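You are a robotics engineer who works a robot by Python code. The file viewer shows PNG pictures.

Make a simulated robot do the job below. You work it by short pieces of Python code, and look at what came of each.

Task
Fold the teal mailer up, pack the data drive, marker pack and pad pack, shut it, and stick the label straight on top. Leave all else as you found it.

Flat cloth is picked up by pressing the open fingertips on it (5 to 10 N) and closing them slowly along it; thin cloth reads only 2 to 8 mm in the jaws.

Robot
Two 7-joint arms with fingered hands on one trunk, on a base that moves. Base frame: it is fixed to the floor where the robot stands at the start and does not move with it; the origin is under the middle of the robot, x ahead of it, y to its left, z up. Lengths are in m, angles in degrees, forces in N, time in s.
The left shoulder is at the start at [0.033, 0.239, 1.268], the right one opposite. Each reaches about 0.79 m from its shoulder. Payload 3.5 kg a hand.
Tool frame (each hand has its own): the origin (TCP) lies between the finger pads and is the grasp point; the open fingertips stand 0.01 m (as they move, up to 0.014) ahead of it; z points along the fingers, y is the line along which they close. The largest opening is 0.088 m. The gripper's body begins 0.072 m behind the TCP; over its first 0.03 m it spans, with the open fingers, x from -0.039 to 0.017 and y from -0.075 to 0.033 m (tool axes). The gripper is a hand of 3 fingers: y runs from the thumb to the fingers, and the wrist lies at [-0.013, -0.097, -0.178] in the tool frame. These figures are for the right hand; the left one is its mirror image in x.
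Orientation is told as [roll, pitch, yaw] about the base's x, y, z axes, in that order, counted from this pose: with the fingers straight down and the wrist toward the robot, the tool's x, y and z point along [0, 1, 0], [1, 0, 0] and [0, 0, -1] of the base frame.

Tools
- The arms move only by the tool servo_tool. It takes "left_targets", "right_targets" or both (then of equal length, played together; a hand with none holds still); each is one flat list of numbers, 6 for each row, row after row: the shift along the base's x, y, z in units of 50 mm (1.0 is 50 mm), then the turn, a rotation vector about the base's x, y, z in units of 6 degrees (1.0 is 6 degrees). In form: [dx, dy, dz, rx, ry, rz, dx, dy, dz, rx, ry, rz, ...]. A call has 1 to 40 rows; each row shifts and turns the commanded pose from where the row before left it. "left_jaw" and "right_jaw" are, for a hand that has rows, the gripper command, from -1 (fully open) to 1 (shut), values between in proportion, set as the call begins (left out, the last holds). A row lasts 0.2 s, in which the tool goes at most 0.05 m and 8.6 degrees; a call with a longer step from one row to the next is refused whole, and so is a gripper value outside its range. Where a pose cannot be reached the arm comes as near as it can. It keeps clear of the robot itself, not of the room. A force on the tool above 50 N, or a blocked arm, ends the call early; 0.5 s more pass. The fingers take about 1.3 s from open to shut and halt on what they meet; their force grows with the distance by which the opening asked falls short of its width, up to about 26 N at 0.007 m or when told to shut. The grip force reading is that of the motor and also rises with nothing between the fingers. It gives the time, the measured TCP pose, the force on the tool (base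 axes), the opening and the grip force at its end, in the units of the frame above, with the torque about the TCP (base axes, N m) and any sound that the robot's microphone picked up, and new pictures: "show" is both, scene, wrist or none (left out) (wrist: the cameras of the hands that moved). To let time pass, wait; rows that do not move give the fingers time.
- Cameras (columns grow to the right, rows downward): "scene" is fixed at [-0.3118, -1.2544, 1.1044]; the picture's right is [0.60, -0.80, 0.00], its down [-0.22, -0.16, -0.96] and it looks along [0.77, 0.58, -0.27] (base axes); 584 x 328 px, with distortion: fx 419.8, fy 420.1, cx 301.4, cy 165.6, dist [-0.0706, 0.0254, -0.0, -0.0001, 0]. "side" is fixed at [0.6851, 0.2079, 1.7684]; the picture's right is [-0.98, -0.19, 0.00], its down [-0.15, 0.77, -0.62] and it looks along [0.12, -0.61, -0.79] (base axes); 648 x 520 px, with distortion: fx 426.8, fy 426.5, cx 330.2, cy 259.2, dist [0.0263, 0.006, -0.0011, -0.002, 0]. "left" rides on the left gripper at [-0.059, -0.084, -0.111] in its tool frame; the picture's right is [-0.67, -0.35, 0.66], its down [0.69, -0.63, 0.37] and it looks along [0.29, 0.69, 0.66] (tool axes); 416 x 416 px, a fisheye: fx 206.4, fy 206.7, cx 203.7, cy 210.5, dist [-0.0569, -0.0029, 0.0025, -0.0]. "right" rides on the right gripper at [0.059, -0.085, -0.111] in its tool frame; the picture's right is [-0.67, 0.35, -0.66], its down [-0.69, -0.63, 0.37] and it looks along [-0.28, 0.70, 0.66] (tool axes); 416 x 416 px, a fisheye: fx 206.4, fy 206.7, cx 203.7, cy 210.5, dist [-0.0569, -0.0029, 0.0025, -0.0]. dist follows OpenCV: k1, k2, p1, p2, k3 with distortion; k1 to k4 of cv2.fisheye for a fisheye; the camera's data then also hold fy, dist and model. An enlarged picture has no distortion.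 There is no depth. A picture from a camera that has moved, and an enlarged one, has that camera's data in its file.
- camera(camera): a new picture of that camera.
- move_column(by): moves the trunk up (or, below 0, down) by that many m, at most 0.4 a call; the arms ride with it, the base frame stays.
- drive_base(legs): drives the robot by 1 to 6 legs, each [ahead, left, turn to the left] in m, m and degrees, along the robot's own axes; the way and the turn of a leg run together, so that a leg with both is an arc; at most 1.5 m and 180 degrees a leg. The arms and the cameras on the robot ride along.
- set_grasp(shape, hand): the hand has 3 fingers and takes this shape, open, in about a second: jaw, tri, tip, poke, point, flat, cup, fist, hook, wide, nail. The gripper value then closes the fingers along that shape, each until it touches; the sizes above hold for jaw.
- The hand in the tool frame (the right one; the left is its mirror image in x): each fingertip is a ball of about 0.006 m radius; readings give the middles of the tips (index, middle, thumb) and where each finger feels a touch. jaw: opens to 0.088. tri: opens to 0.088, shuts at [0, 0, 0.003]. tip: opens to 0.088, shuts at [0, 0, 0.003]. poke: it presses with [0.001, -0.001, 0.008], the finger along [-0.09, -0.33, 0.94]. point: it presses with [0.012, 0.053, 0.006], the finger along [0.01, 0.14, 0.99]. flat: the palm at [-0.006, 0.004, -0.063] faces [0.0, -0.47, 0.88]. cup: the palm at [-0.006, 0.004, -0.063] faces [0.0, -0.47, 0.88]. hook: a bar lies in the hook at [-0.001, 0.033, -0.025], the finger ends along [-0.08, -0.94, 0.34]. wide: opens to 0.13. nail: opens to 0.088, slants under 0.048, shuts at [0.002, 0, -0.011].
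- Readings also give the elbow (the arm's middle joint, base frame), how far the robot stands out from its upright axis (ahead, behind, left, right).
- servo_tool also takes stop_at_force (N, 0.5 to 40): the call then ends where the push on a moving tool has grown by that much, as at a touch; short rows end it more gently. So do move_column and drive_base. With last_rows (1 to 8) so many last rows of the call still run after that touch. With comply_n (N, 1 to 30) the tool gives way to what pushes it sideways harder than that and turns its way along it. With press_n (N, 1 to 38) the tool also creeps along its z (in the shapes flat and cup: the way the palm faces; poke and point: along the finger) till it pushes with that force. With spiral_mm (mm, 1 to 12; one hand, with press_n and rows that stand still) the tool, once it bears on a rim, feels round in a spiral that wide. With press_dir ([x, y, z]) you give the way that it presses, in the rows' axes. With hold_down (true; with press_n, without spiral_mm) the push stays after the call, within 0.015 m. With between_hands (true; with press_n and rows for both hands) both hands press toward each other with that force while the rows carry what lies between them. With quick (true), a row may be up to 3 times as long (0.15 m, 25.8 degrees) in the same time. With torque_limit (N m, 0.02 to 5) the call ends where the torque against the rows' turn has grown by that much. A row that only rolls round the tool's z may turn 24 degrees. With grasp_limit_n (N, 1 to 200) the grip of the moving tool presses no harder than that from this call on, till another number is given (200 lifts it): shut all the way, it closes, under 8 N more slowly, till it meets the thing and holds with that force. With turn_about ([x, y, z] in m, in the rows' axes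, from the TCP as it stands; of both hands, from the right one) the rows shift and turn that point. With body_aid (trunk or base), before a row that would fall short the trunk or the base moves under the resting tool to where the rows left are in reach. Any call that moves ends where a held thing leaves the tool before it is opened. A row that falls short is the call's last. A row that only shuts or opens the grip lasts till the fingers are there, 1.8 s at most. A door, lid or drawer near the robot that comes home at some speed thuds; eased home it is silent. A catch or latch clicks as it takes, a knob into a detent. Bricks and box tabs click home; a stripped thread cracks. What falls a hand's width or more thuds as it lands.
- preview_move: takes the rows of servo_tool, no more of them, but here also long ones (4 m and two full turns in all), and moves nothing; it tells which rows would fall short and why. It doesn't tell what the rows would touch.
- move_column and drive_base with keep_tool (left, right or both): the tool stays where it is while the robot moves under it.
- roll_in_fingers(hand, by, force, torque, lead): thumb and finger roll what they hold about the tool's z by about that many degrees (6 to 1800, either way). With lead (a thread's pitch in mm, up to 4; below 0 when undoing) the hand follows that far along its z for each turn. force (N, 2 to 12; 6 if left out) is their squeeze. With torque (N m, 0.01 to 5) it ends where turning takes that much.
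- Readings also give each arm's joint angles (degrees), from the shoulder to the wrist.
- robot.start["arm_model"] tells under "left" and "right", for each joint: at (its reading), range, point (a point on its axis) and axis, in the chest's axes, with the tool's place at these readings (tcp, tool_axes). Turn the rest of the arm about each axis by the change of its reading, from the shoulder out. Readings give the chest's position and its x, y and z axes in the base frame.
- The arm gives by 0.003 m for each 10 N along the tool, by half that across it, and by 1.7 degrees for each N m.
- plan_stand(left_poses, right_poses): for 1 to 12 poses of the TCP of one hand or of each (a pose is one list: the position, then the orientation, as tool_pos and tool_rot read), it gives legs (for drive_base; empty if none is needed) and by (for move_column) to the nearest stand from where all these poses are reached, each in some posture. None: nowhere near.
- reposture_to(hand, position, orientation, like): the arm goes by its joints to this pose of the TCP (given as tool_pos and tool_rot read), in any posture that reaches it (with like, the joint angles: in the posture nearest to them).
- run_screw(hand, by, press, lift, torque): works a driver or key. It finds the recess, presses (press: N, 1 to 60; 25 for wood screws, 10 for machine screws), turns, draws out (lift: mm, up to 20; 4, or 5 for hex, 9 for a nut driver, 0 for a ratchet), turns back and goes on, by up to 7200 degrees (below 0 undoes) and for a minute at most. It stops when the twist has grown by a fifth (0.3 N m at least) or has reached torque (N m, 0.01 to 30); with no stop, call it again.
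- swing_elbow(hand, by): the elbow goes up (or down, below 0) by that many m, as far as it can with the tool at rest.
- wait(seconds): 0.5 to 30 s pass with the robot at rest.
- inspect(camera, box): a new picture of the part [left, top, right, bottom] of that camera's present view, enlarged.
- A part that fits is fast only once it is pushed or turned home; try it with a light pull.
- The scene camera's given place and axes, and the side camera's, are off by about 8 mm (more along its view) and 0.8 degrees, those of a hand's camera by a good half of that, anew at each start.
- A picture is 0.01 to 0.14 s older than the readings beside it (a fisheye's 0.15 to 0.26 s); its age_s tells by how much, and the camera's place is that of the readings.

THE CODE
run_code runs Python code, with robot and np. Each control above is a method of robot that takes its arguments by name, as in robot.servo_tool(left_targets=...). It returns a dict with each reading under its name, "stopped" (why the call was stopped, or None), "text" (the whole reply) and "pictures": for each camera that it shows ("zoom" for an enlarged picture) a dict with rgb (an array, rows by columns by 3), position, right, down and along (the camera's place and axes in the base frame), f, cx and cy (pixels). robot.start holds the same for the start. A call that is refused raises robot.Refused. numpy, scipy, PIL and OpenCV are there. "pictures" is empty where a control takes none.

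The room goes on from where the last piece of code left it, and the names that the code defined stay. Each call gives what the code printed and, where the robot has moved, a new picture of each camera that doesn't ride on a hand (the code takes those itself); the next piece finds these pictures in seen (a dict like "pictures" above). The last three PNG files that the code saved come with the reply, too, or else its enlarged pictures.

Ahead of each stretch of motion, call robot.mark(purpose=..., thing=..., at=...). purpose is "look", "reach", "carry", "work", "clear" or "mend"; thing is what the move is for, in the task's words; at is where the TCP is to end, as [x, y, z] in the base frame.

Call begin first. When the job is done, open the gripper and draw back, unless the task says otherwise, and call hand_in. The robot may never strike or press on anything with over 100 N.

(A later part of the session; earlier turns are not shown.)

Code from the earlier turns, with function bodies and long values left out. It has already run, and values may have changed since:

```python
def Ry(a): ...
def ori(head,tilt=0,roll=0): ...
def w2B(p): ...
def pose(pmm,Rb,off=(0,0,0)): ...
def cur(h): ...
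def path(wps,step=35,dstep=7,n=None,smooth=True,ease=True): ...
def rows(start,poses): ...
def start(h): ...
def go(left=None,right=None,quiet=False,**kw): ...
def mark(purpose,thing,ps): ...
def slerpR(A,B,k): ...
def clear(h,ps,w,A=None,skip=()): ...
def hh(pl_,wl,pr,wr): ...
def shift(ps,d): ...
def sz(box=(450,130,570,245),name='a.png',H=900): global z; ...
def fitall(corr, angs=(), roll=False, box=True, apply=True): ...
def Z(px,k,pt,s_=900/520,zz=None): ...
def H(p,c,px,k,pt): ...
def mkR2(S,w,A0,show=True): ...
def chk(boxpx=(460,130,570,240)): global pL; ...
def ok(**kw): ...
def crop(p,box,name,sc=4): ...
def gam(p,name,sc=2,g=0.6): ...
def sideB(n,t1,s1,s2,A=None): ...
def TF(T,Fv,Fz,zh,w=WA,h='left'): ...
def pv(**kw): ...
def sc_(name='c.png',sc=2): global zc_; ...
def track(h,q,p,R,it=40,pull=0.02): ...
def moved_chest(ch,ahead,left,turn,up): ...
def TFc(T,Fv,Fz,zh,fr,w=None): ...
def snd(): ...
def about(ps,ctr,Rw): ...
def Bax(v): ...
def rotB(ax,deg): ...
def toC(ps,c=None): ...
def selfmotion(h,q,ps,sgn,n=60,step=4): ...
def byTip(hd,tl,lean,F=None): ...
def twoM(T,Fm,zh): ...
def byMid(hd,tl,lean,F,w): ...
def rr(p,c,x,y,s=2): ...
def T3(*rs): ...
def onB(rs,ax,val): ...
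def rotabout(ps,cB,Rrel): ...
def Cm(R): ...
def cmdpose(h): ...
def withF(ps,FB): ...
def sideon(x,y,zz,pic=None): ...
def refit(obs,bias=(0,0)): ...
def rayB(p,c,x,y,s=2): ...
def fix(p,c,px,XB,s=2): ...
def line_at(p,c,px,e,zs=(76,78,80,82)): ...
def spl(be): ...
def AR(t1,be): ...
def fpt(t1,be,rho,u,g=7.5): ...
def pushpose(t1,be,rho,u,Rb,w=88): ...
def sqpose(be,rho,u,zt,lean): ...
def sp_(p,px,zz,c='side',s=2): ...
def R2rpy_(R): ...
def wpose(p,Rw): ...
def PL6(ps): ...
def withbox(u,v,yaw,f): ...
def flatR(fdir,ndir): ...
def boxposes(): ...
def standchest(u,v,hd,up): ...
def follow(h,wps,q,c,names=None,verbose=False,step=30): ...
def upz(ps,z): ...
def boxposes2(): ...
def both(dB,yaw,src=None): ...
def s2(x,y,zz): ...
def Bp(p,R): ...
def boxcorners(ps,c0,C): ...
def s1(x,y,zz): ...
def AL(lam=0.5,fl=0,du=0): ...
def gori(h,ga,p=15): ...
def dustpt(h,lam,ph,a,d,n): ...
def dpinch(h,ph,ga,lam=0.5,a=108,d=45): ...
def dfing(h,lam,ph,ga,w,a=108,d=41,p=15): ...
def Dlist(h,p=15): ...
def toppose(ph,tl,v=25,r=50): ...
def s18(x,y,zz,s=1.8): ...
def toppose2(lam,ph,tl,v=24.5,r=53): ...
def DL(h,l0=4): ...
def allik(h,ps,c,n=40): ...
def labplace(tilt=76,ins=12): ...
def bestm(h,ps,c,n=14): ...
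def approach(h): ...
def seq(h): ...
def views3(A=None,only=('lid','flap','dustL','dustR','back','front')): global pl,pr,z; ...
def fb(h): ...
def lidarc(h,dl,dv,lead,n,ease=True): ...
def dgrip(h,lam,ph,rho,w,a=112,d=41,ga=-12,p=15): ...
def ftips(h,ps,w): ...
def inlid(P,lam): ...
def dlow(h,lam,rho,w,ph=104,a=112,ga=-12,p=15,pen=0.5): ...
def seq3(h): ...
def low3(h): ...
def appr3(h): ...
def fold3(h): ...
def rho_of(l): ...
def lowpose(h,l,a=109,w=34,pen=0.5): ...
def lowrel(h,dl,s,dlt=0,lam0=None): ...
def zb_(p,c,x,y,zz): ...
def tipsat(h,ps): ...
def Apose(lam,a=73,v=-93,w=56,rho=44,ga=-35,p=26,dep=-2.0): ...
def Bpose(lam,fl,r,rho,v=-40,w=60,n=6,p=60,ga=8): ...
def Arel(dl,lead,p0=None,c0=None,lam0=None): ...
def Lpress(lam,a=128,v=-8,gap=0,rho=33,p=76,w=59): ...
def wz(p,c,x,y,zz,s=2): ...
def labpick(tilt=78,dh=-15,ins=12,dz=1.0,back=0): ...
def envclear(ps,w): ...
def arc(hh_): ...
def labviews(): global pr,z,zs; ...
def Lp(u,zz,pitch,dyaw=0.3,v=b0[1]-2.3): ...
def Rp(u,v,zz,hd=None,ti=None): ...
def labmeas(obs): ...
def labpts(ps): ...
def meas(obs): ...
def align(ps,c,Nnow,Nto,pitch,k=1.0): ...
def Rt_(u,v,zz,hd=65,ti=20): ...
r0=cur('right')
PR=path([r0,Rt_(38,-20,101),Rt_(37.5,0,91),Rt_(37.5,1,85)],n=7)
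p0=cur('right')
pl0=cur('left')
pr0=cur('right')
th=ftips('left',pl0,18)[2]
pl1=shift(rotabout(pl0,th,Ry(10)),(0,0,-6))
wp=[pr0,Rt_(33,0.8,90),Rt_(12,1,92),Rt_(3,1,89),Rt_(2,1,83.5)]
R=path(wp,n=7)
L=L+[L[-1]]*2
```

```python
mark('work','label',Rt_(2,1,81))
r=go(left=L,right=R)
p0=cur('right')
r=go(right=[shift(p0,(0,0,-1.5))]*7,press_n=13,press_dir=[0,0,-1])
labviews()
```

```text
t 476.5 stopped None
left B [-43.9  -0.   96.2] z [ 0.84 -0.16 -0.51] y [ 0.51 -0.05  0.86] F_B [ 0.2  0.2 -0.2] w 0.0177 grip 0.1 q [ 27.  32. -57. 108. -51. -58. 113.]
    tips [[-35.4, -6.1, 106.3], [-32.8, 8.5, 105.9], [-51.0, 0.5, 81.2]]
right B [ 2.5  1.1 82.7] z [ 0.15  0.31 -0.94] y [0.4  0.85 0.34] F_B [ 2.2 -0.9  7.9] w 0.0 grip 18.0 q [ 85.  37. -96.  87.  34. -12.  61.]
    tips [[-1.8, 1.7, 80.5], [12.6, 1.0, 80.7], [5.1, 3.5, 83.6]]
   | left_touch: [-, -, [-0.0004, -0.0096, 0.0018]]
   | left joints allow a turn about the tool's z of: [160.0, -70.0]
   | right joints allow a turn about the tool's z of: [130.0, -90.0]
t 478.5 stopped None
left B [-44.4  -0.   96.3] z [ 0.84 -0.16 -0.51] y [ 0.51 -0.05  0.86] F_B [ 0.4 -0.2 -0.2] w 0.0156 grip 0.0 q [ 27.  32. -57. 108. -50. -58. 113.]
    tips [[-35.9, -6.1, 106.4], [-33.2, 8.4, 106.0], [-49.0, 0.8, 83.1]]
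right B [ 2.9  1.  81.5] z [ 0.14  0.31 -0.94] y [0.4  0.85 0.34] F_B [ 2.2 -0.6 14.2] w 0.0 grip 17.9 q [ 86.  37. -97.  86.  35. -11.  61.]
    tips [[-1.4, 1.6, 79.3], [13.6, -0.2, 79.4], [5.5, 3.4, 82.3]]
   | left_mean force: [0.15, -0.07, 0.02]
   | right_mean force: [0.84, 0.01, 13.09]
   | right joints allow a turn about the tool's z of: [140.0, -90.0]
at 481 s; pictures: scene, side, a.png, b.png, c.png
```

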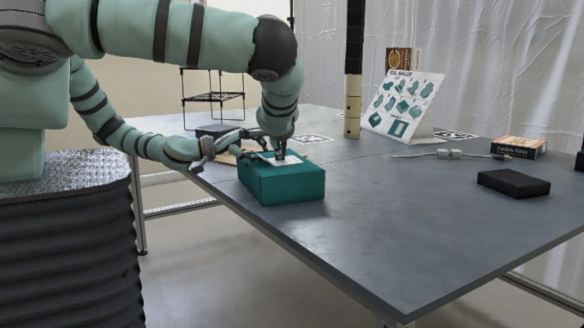

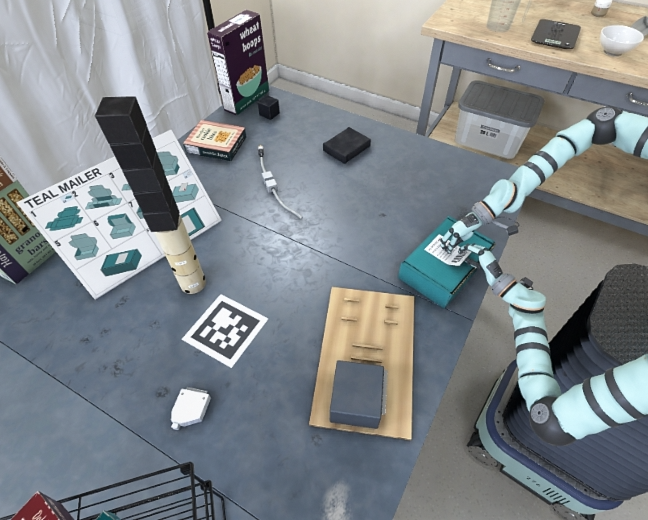

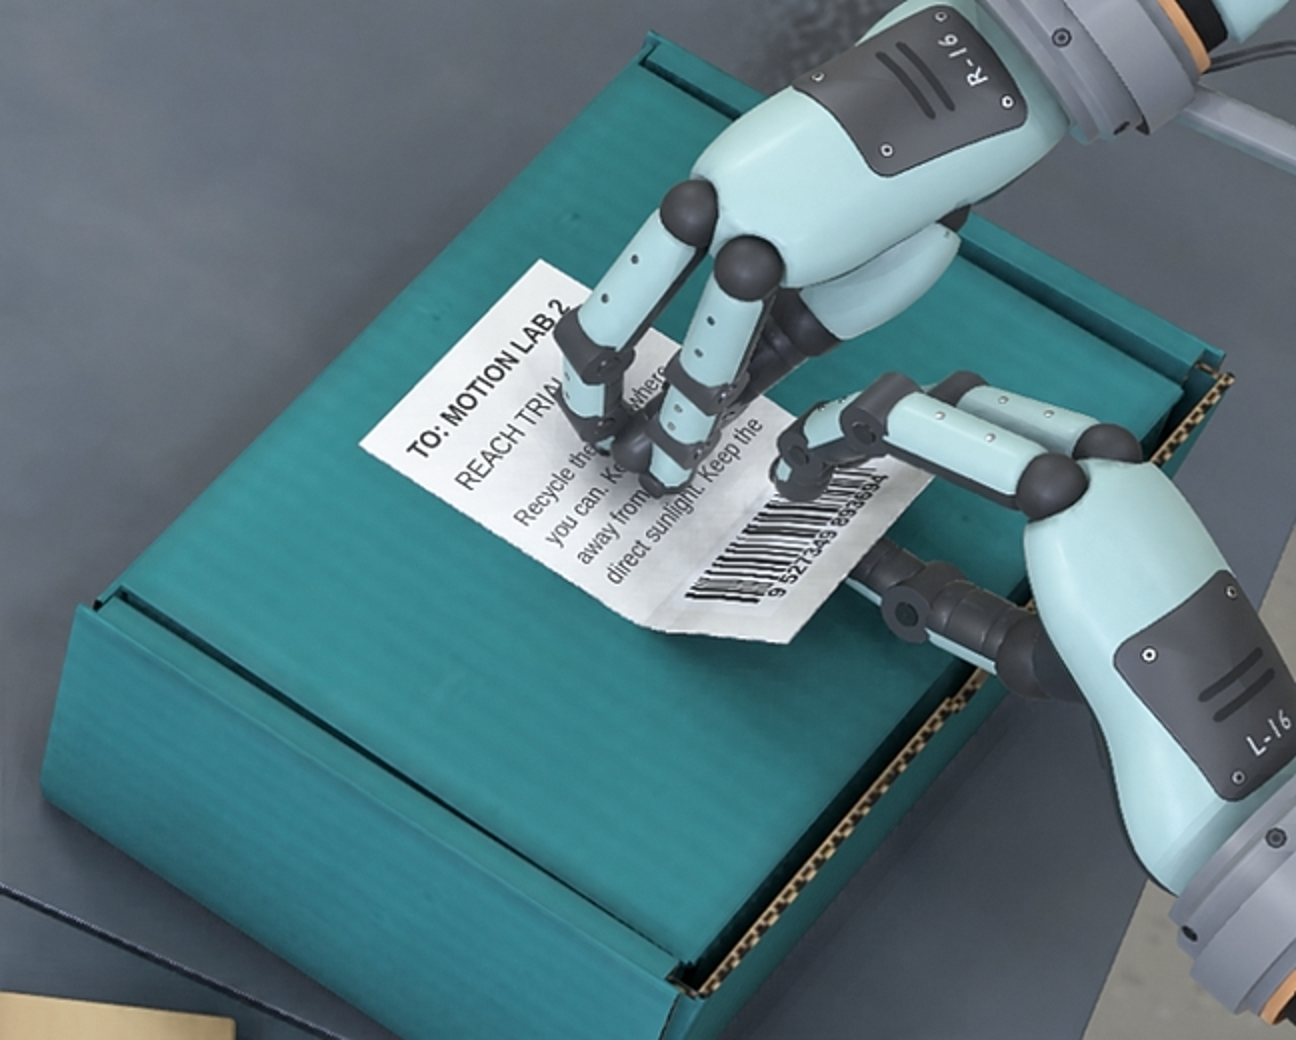

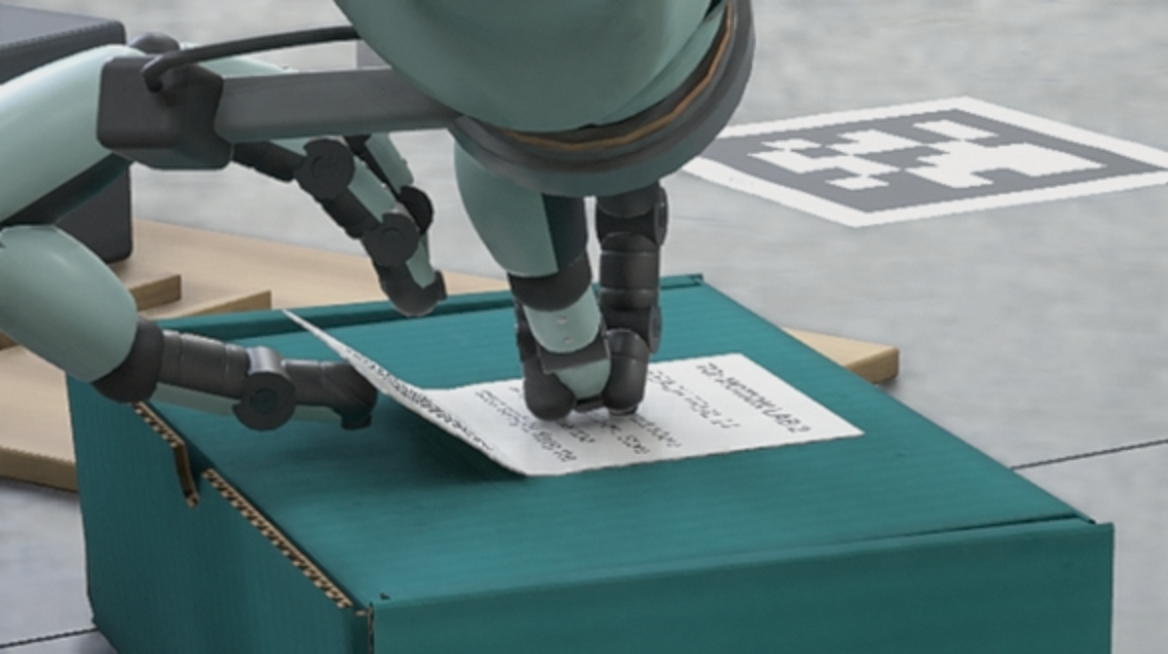

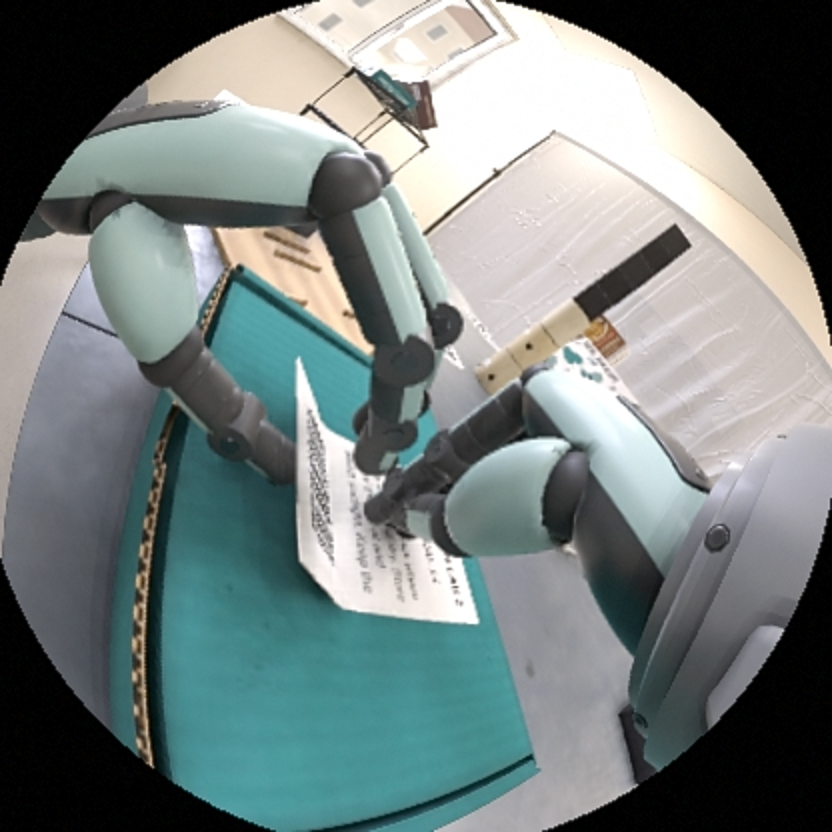

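```python
pl0=cur('left')
pl1=shift(pl0,(-18,0,0))
print(clear('left',pl1,18,skip=('base',)))
L=path([pl0,pl1],n=8,ease=False)
if ok(left=L):
    mark('clear','label',pl1)
    r=go(left=L,stop_at_force=5)
labviews()
```

```text
{'lid': (5, 0), 'front': (5, 2), 'flap': (7, 1)}
t 485.7 stopped None
left B [-61.9   0.4  97.1] z [ 0.84 -0.16 -0.51] y [ 0.51 -0.05  0.86] F_B [-0.   0.4 -0.9] w 0.0156 grip 0.1 q [ 24.  33. -57. 111. -52. -59. 113.]
    tips [[-53.4, -5.6, 107.2], [-50.8, 8.9, 106.8], [-66.6, 1.3, 83.9]]
right B [ 1.4  1.1 81.1] z [ 0.14  0.31 -0.94] y [0.4  0.85 0.34] F_B [ 0.8 -0.1 14.8] w 0.0 grip 18.1 q [ 86.  37. -97.  86.  35. -11.  61.]
    tips [[-3.2, 1.2, 77.8], [12.2, -0.7, 79.4], [5.3, 5.7, 84.5]]
   | right_touch: [-, [-0.009, 0.0023, 0.0056], -]
   | left joints allow a turn about the tool's z of: [160.0, -70.0]
at 487 s; pictures: scene, side, a.png, b.png, c.png
```

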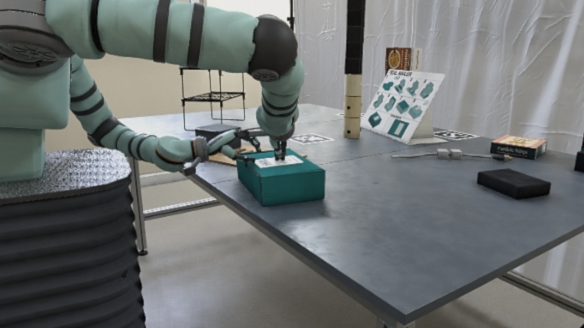

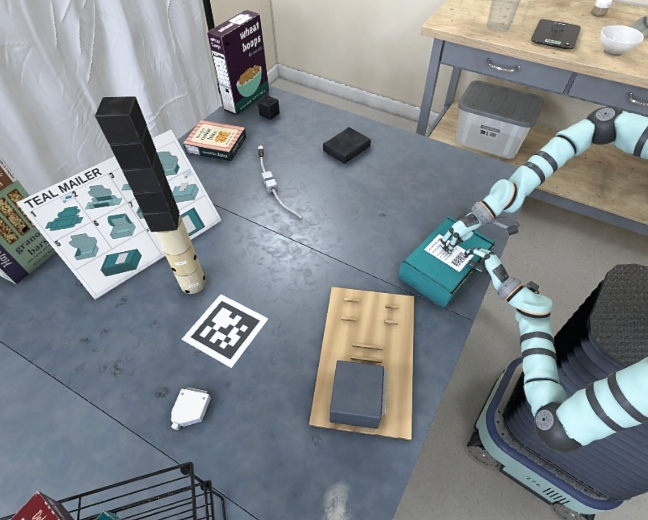

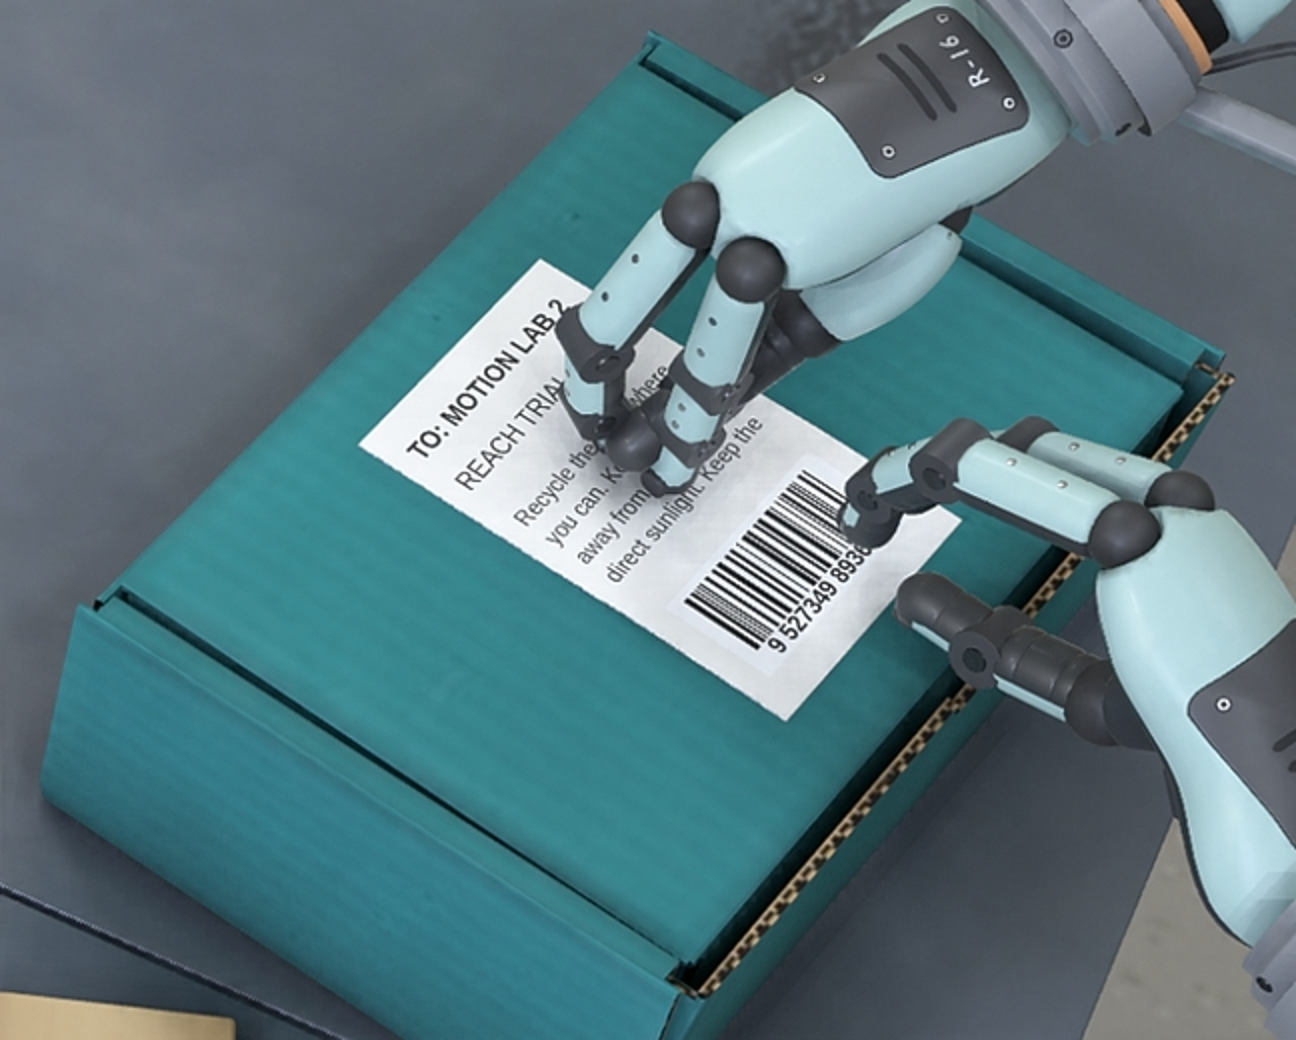

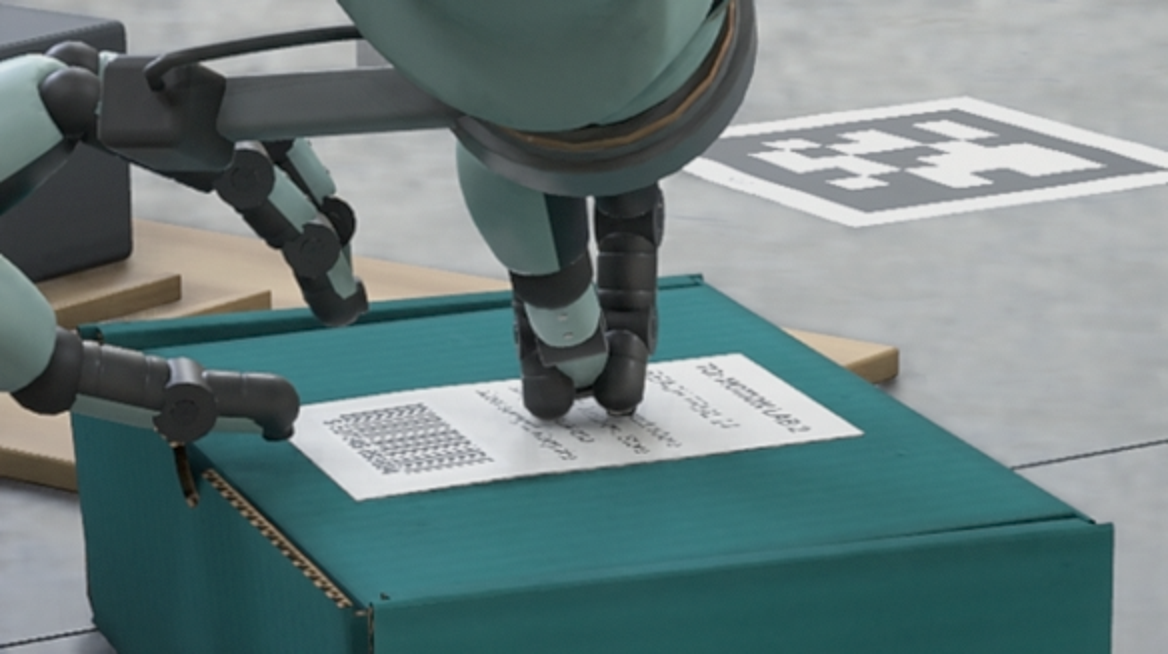

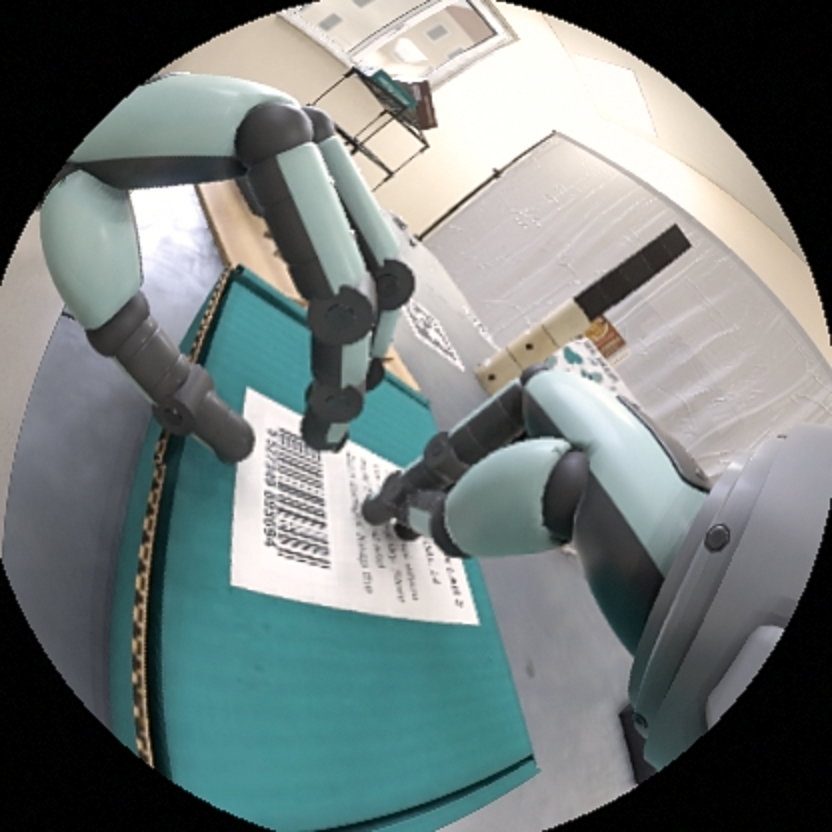

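```python
pl0=cur('left'); pr0=cur('right')
plE=pose((-130,150,210),ori(-18,50))
wl=[pl0,shift(pl0,(-12,6,16)),(pose((-105,60,165),ori(0,0))[0],slerpR(pl0[1],plE[1],0.5)),plE]
L=path(wl,n=10)
wp=[pr0,Rt_(0,1,90),Rt_(-20,1,95),Rt_(-40,1,90),Rt_(-41,1,82)]
R=[pr0]*1+path(wp,n=9)
print([hh(a,16,b,0) for a,b in zip(L,R)])
print([clear('left',a,16,skip=('base',)) for a in L[:4]])
print(ok(left=L,right=R))
print(robot.preview_move(left_targets=rows(start('left'),L),right_targets=rows(start('right'),R))['text'][:600])
```

```text
[38, 45, 53, 63, 73, 87, 102, 118, 136, 155]
[{'front': (19, 0), 'lid': (20, 0), 'flap': (22, 0)}, {'front': (33, 0), 'lid': (34, 0), 'flap': (36, 0)}, {'front': (48, 0), 'lid': (50, 0), 'flap': (51, 0)}, {'front': (64, 0), 'lid': (67, 0), 'flap': (68, 0)}]
True
every row is in reach
left fingertips at the last pose, as now bent (base frame): [[0.463, -0.407, 0.977], [0.474, -0.398, 0.977], [0.455, -0.391, 0.956]]
right fingertips at the last pose, as now bent (base frame): [[0.454, -0.567, 0.834], [0.467, -0.576, 0.835], [0.464, -0.567, 0.839]]
at 487 s; pictures: scene, side
```

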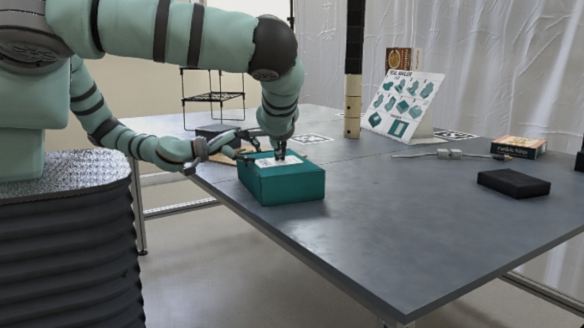

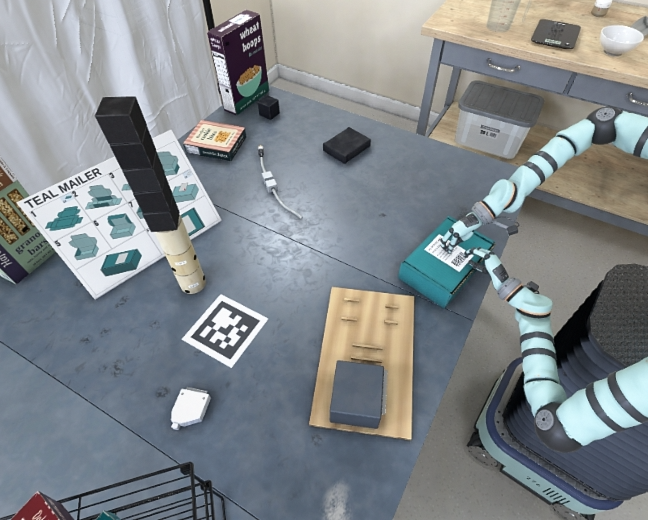

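```python
mark('work','label',Rt_(-41,1,80))
r=go(left=L,right=R)
p0=cur('right')
r=go(right=[shift(p0,(0,0,-1.5))]*7,press_n=12,press_dir=[0,0,-1])
labviews()
```

```text
t 489.3 stopped None
left B [-130.2  149.5  208.2] z [ 0.73 -0.24 -0.64] y [ 0.61 -0.2   0.77] F_B [ 0.2 -0.5  0. ] w 0.0156 grip 0.1 q [ 13.  81. -35. 142. -28. -45. 116.]
    tips [[-121.4, 141.4, 216.5], [-116.6, 155.4, 216.6], [-136.4, 152.1, 196.0]]
right B [-39.8   0.7  78.3] z [ 0.14  0.31 -0.94] y [0.4  0.85 0.34] F_B [ 2.4 -0.3  8.5] w 0.0 grip 18.0 q [ 80.  40. -90.  97.  32. -22.  64.]
    tips [[-44.7, 3.8, 76.6], [-31.2, -0.7, 75.8], [-36.4, 5.5, 80.9]]
   | right_touch: [-, [-0.0083, 0.002, 0.0037], -]
   | left joints allow a turn about the tool's z of: [230.0, -10.0]
   | right joints allow a turn about the tool's z of: [130.0, -170.0]
t 491.3 stopped None
left B [-130.1  149.4  208.1] z [ 0.73 -0.24 -0.64] y [ 0.61 -0.19  0.77] F_B [-0.  -1.5  0.3] w 0.0156 grip 0.1 q [ 13.  81. -35. 142. -27. -45. 116.]
    tips [[-121.4, 141.4, 216.4], [-116.5, 155.4, 216.5], [-136.4, 152.0, 195.9]]
right B [-39.5   0.9  79.7] z [ 0.14  0.31 -0.94] y [0.4  0.85 0.34] F_B [ 2.7  0.4 11.5] w 0.0 grip 18.2 q [ 80.  40. -90.  97.  32. -22.  64.]
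    tips [[-44.4, 3.7, 77.4], [-31.3, -1.6, 78.1], [-36.0, 5.7, 82.3]]
   | left_mean force: [-0.04, -0.25, -0.11]
   | right_mean force: [1.76, -0.58, 11.95]
   | right_touch: [-, [-0.009, 0.0013, 0.0047], -]
   | right joints allow a turn about the tool's z of: [130.0, -170.0]
at 493 s; pictures: scene, side, a.png, b.png, c.png
```

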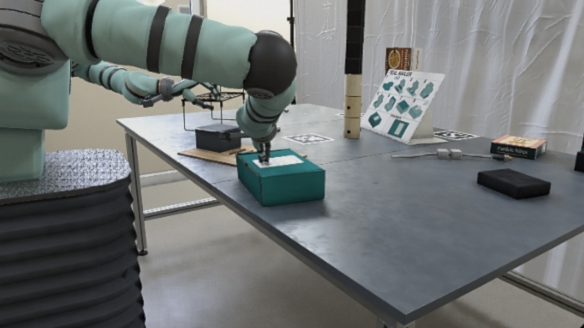

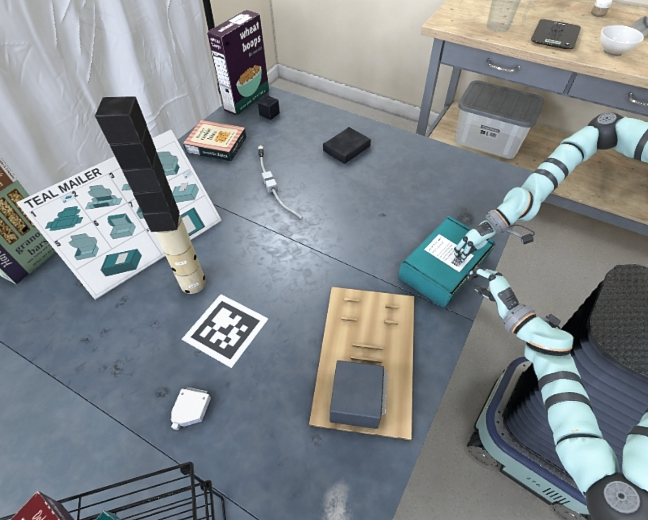

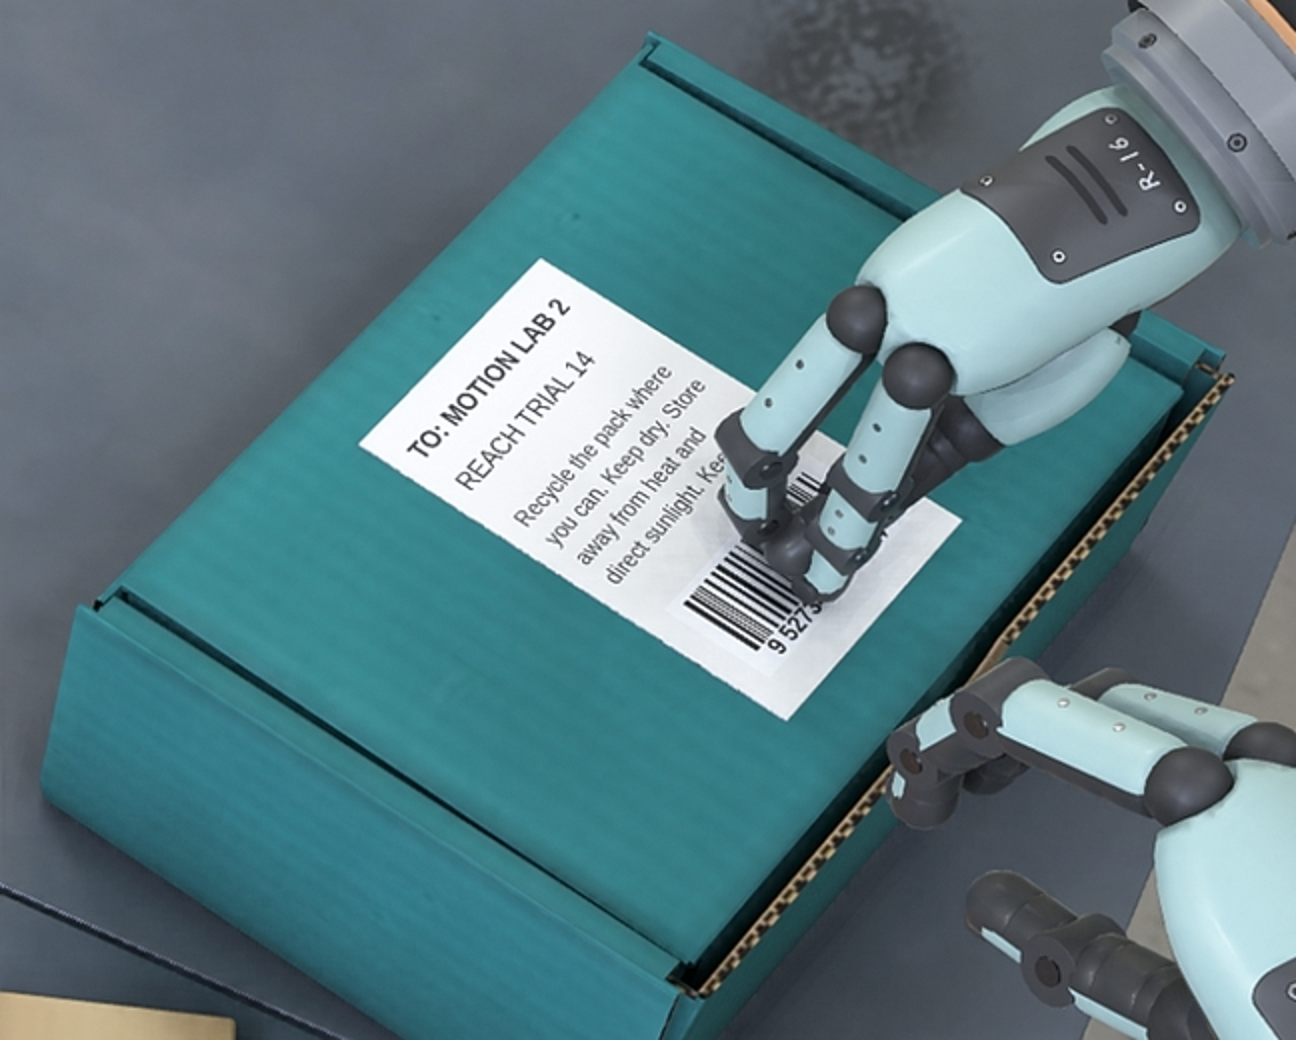

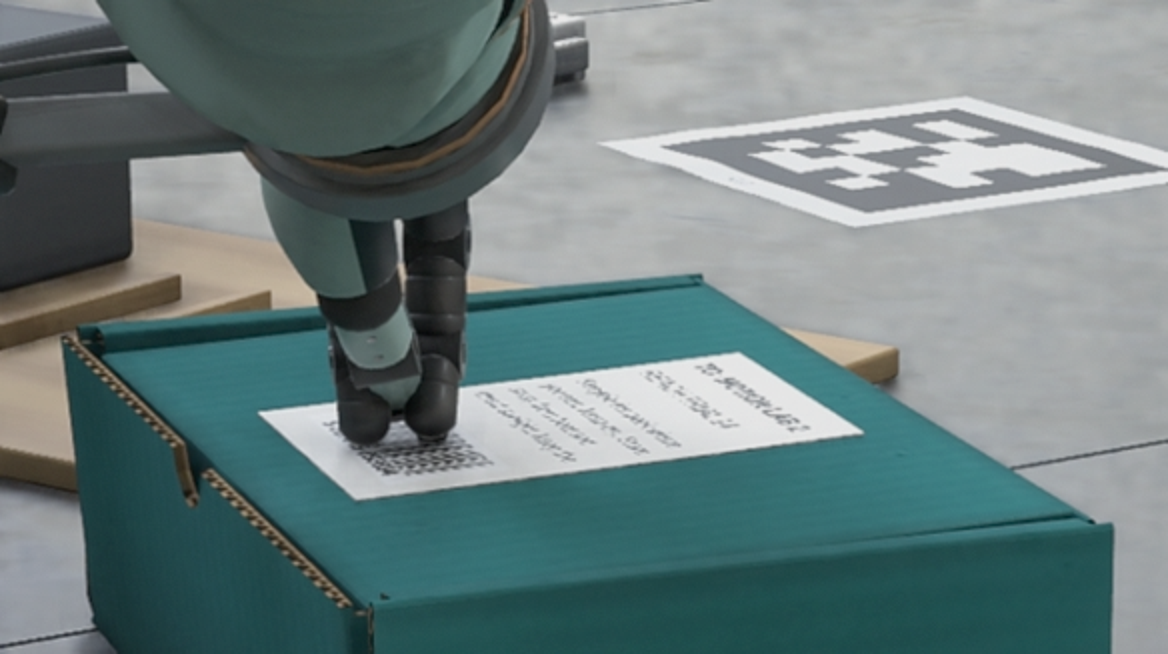

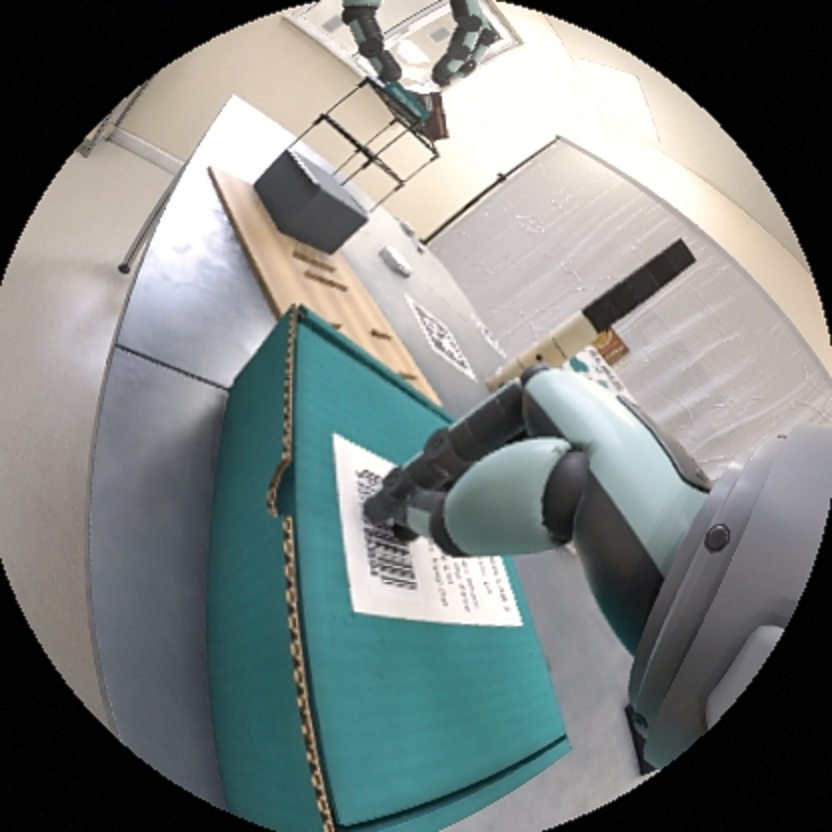

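```python
pl0=cur('left'); pr0=cur('right')
prE=pose((-110,-190,240),ori(45,35))
wp=[pr0,shift(pr0,(-2,-4,30)),(pose((-70,-80,180),ori(0,0))[0],slerpR(pr0[1],prE[1],0.5)),prE]
R=path(wp,n=11)
plE=pose((-105,200,235),ori(-18,50))
L=path([pl0,plE],n=8); L=L+[L[-1]]*3
print([np.round(w2B(p[0]),0) for p in R[:4]])
print([hh(a,88,b,88) for a,b in zip(L,R)])
print(ok(left=L,right=R))
zc=robot.inspect(camera='scene',box=[350,60,460,150])['pictures']['zoom']; gam(zc,'a.png',2,0.9)
zc2=robot.inspect(camera='side',box=[10,120,230,305])['pictures']['zoom']; gam(zc2,'b.png',2,1.0)
```

```text
[array([-41.,  -1., 101.]), array([-43.,  -7., 119.]), array([-48., -20., 136.]), array([-56., -41., 154.])]
[147, 143, 149, 166, 191, 218, 244, 270, 290, 310, 329]
True
at 493 s; pictures: scene, side, a.png, b.png
```

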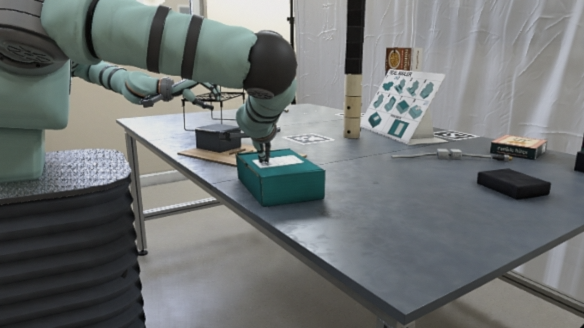

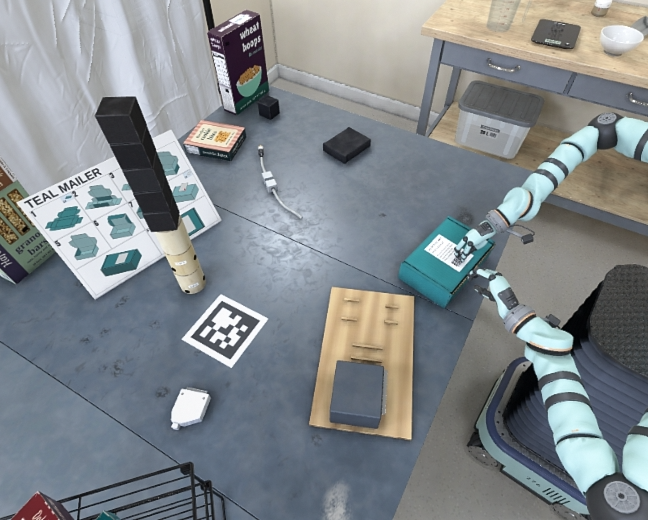

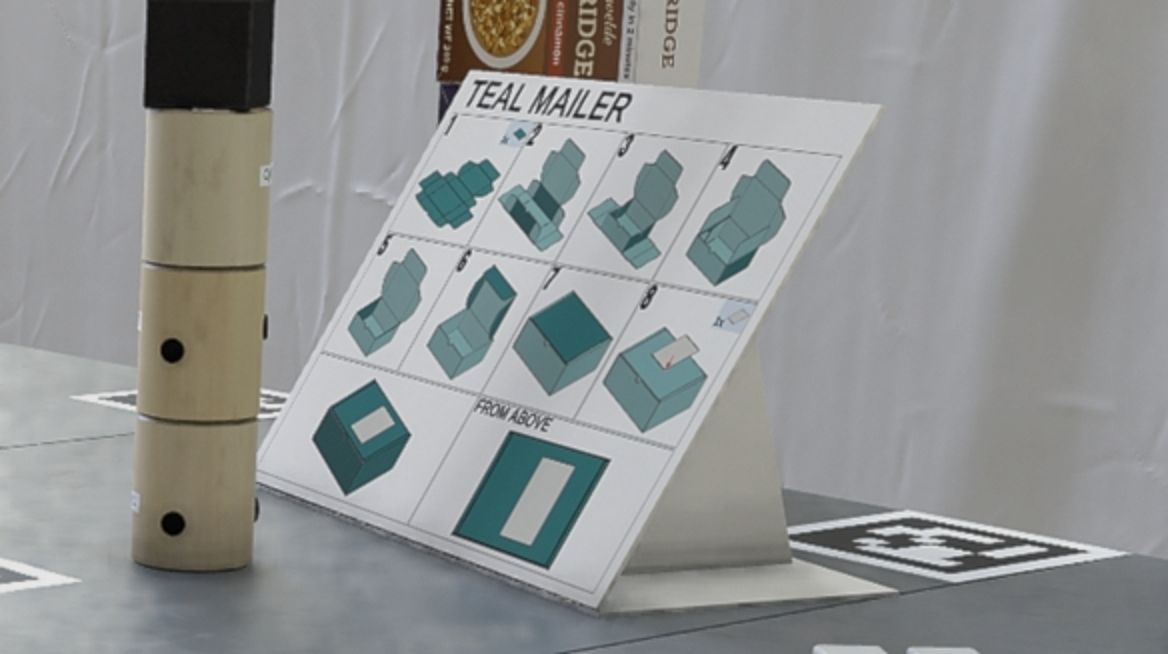

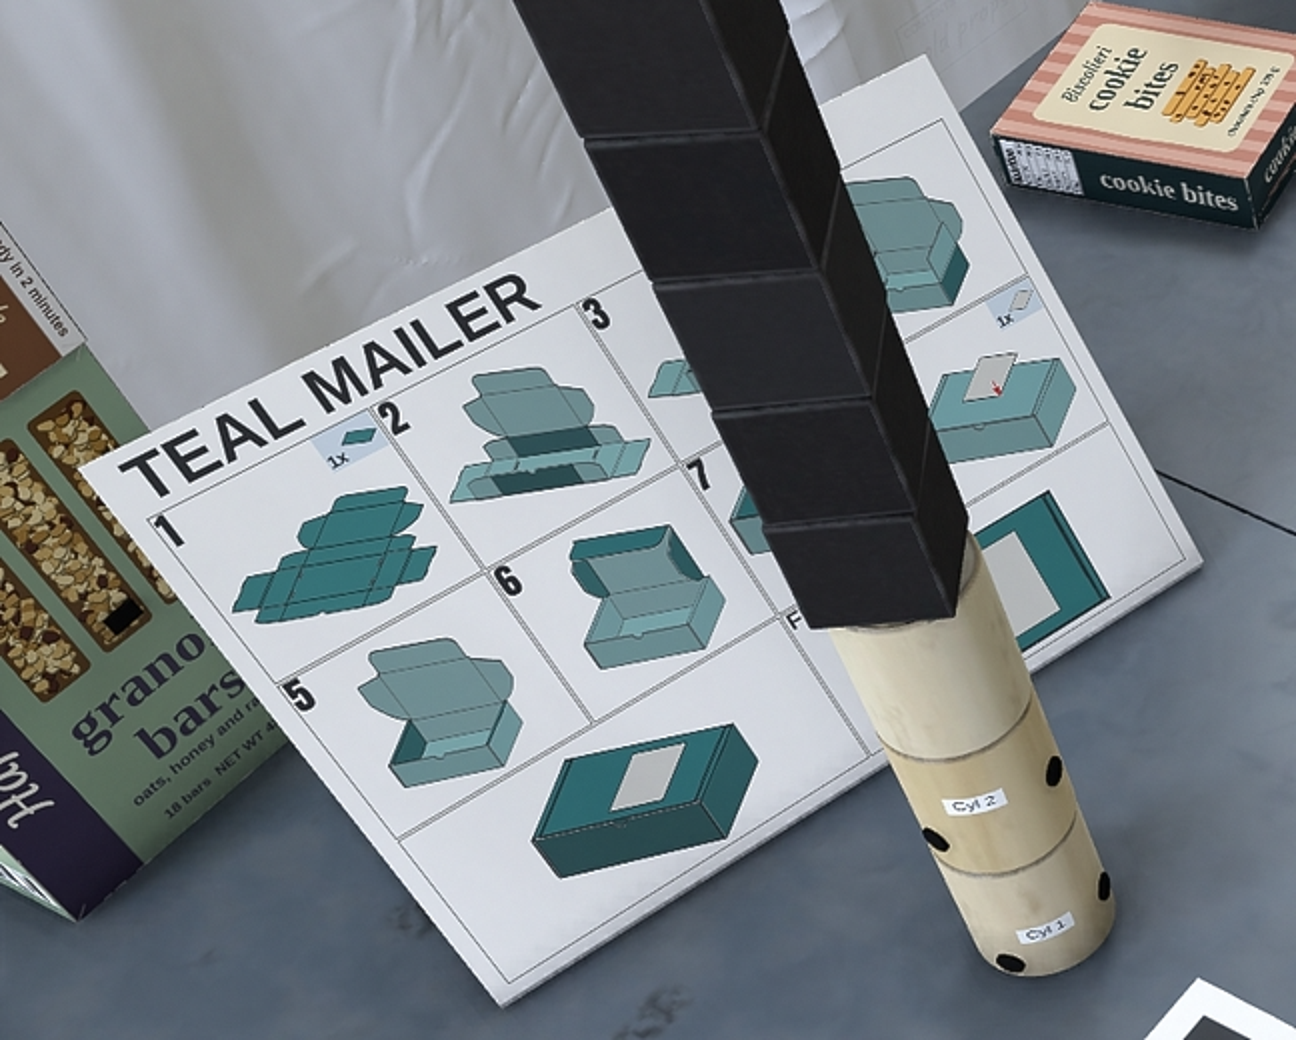

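```python
mark('clear','teal mailer',prE)
r=go(left=L,right=R,left_jaw=-1,right_jaw=-1)
labviews()
```

```text
t 497.3 stopped None
left B [-104.9  200.8  235. ] z [ 0.72 -0.23 -0.65] y [ 0.62 -0.2   0.76] F_B [-0.4  0.2  0.3] w 0.0805 grip 0.0 q [ 10.  91. -26. 136. -33. -35. 128.]
    tips [[-74.5, 185.1, 271.4], [-69.3, 199.2, 271.1], [-134.9, 211.2, 196.4]]
right B [-109.2 -190.1  233.1] z [ 0.4   0.41 -0.82] y [0.58 0.58 0.57] F_B [-0.1 -0.3  0.5] w 0.0866 grip 0.0 q [ 15.  24.  -0. 144.  68. -85.  24.]
    tips [[-83.1, -156.6, 259.7], [-72.2, -167.1, 258.1], [-137.9, -219.5, 203.7]]
   | left joints allow a turn about the tool's z of: [20.0, -40.0]
   | right joints allow a turn about the tool's z of: [0.0, -260.0]
at 499 s; pictures: scene, side, a.png, b.png, c.png
```

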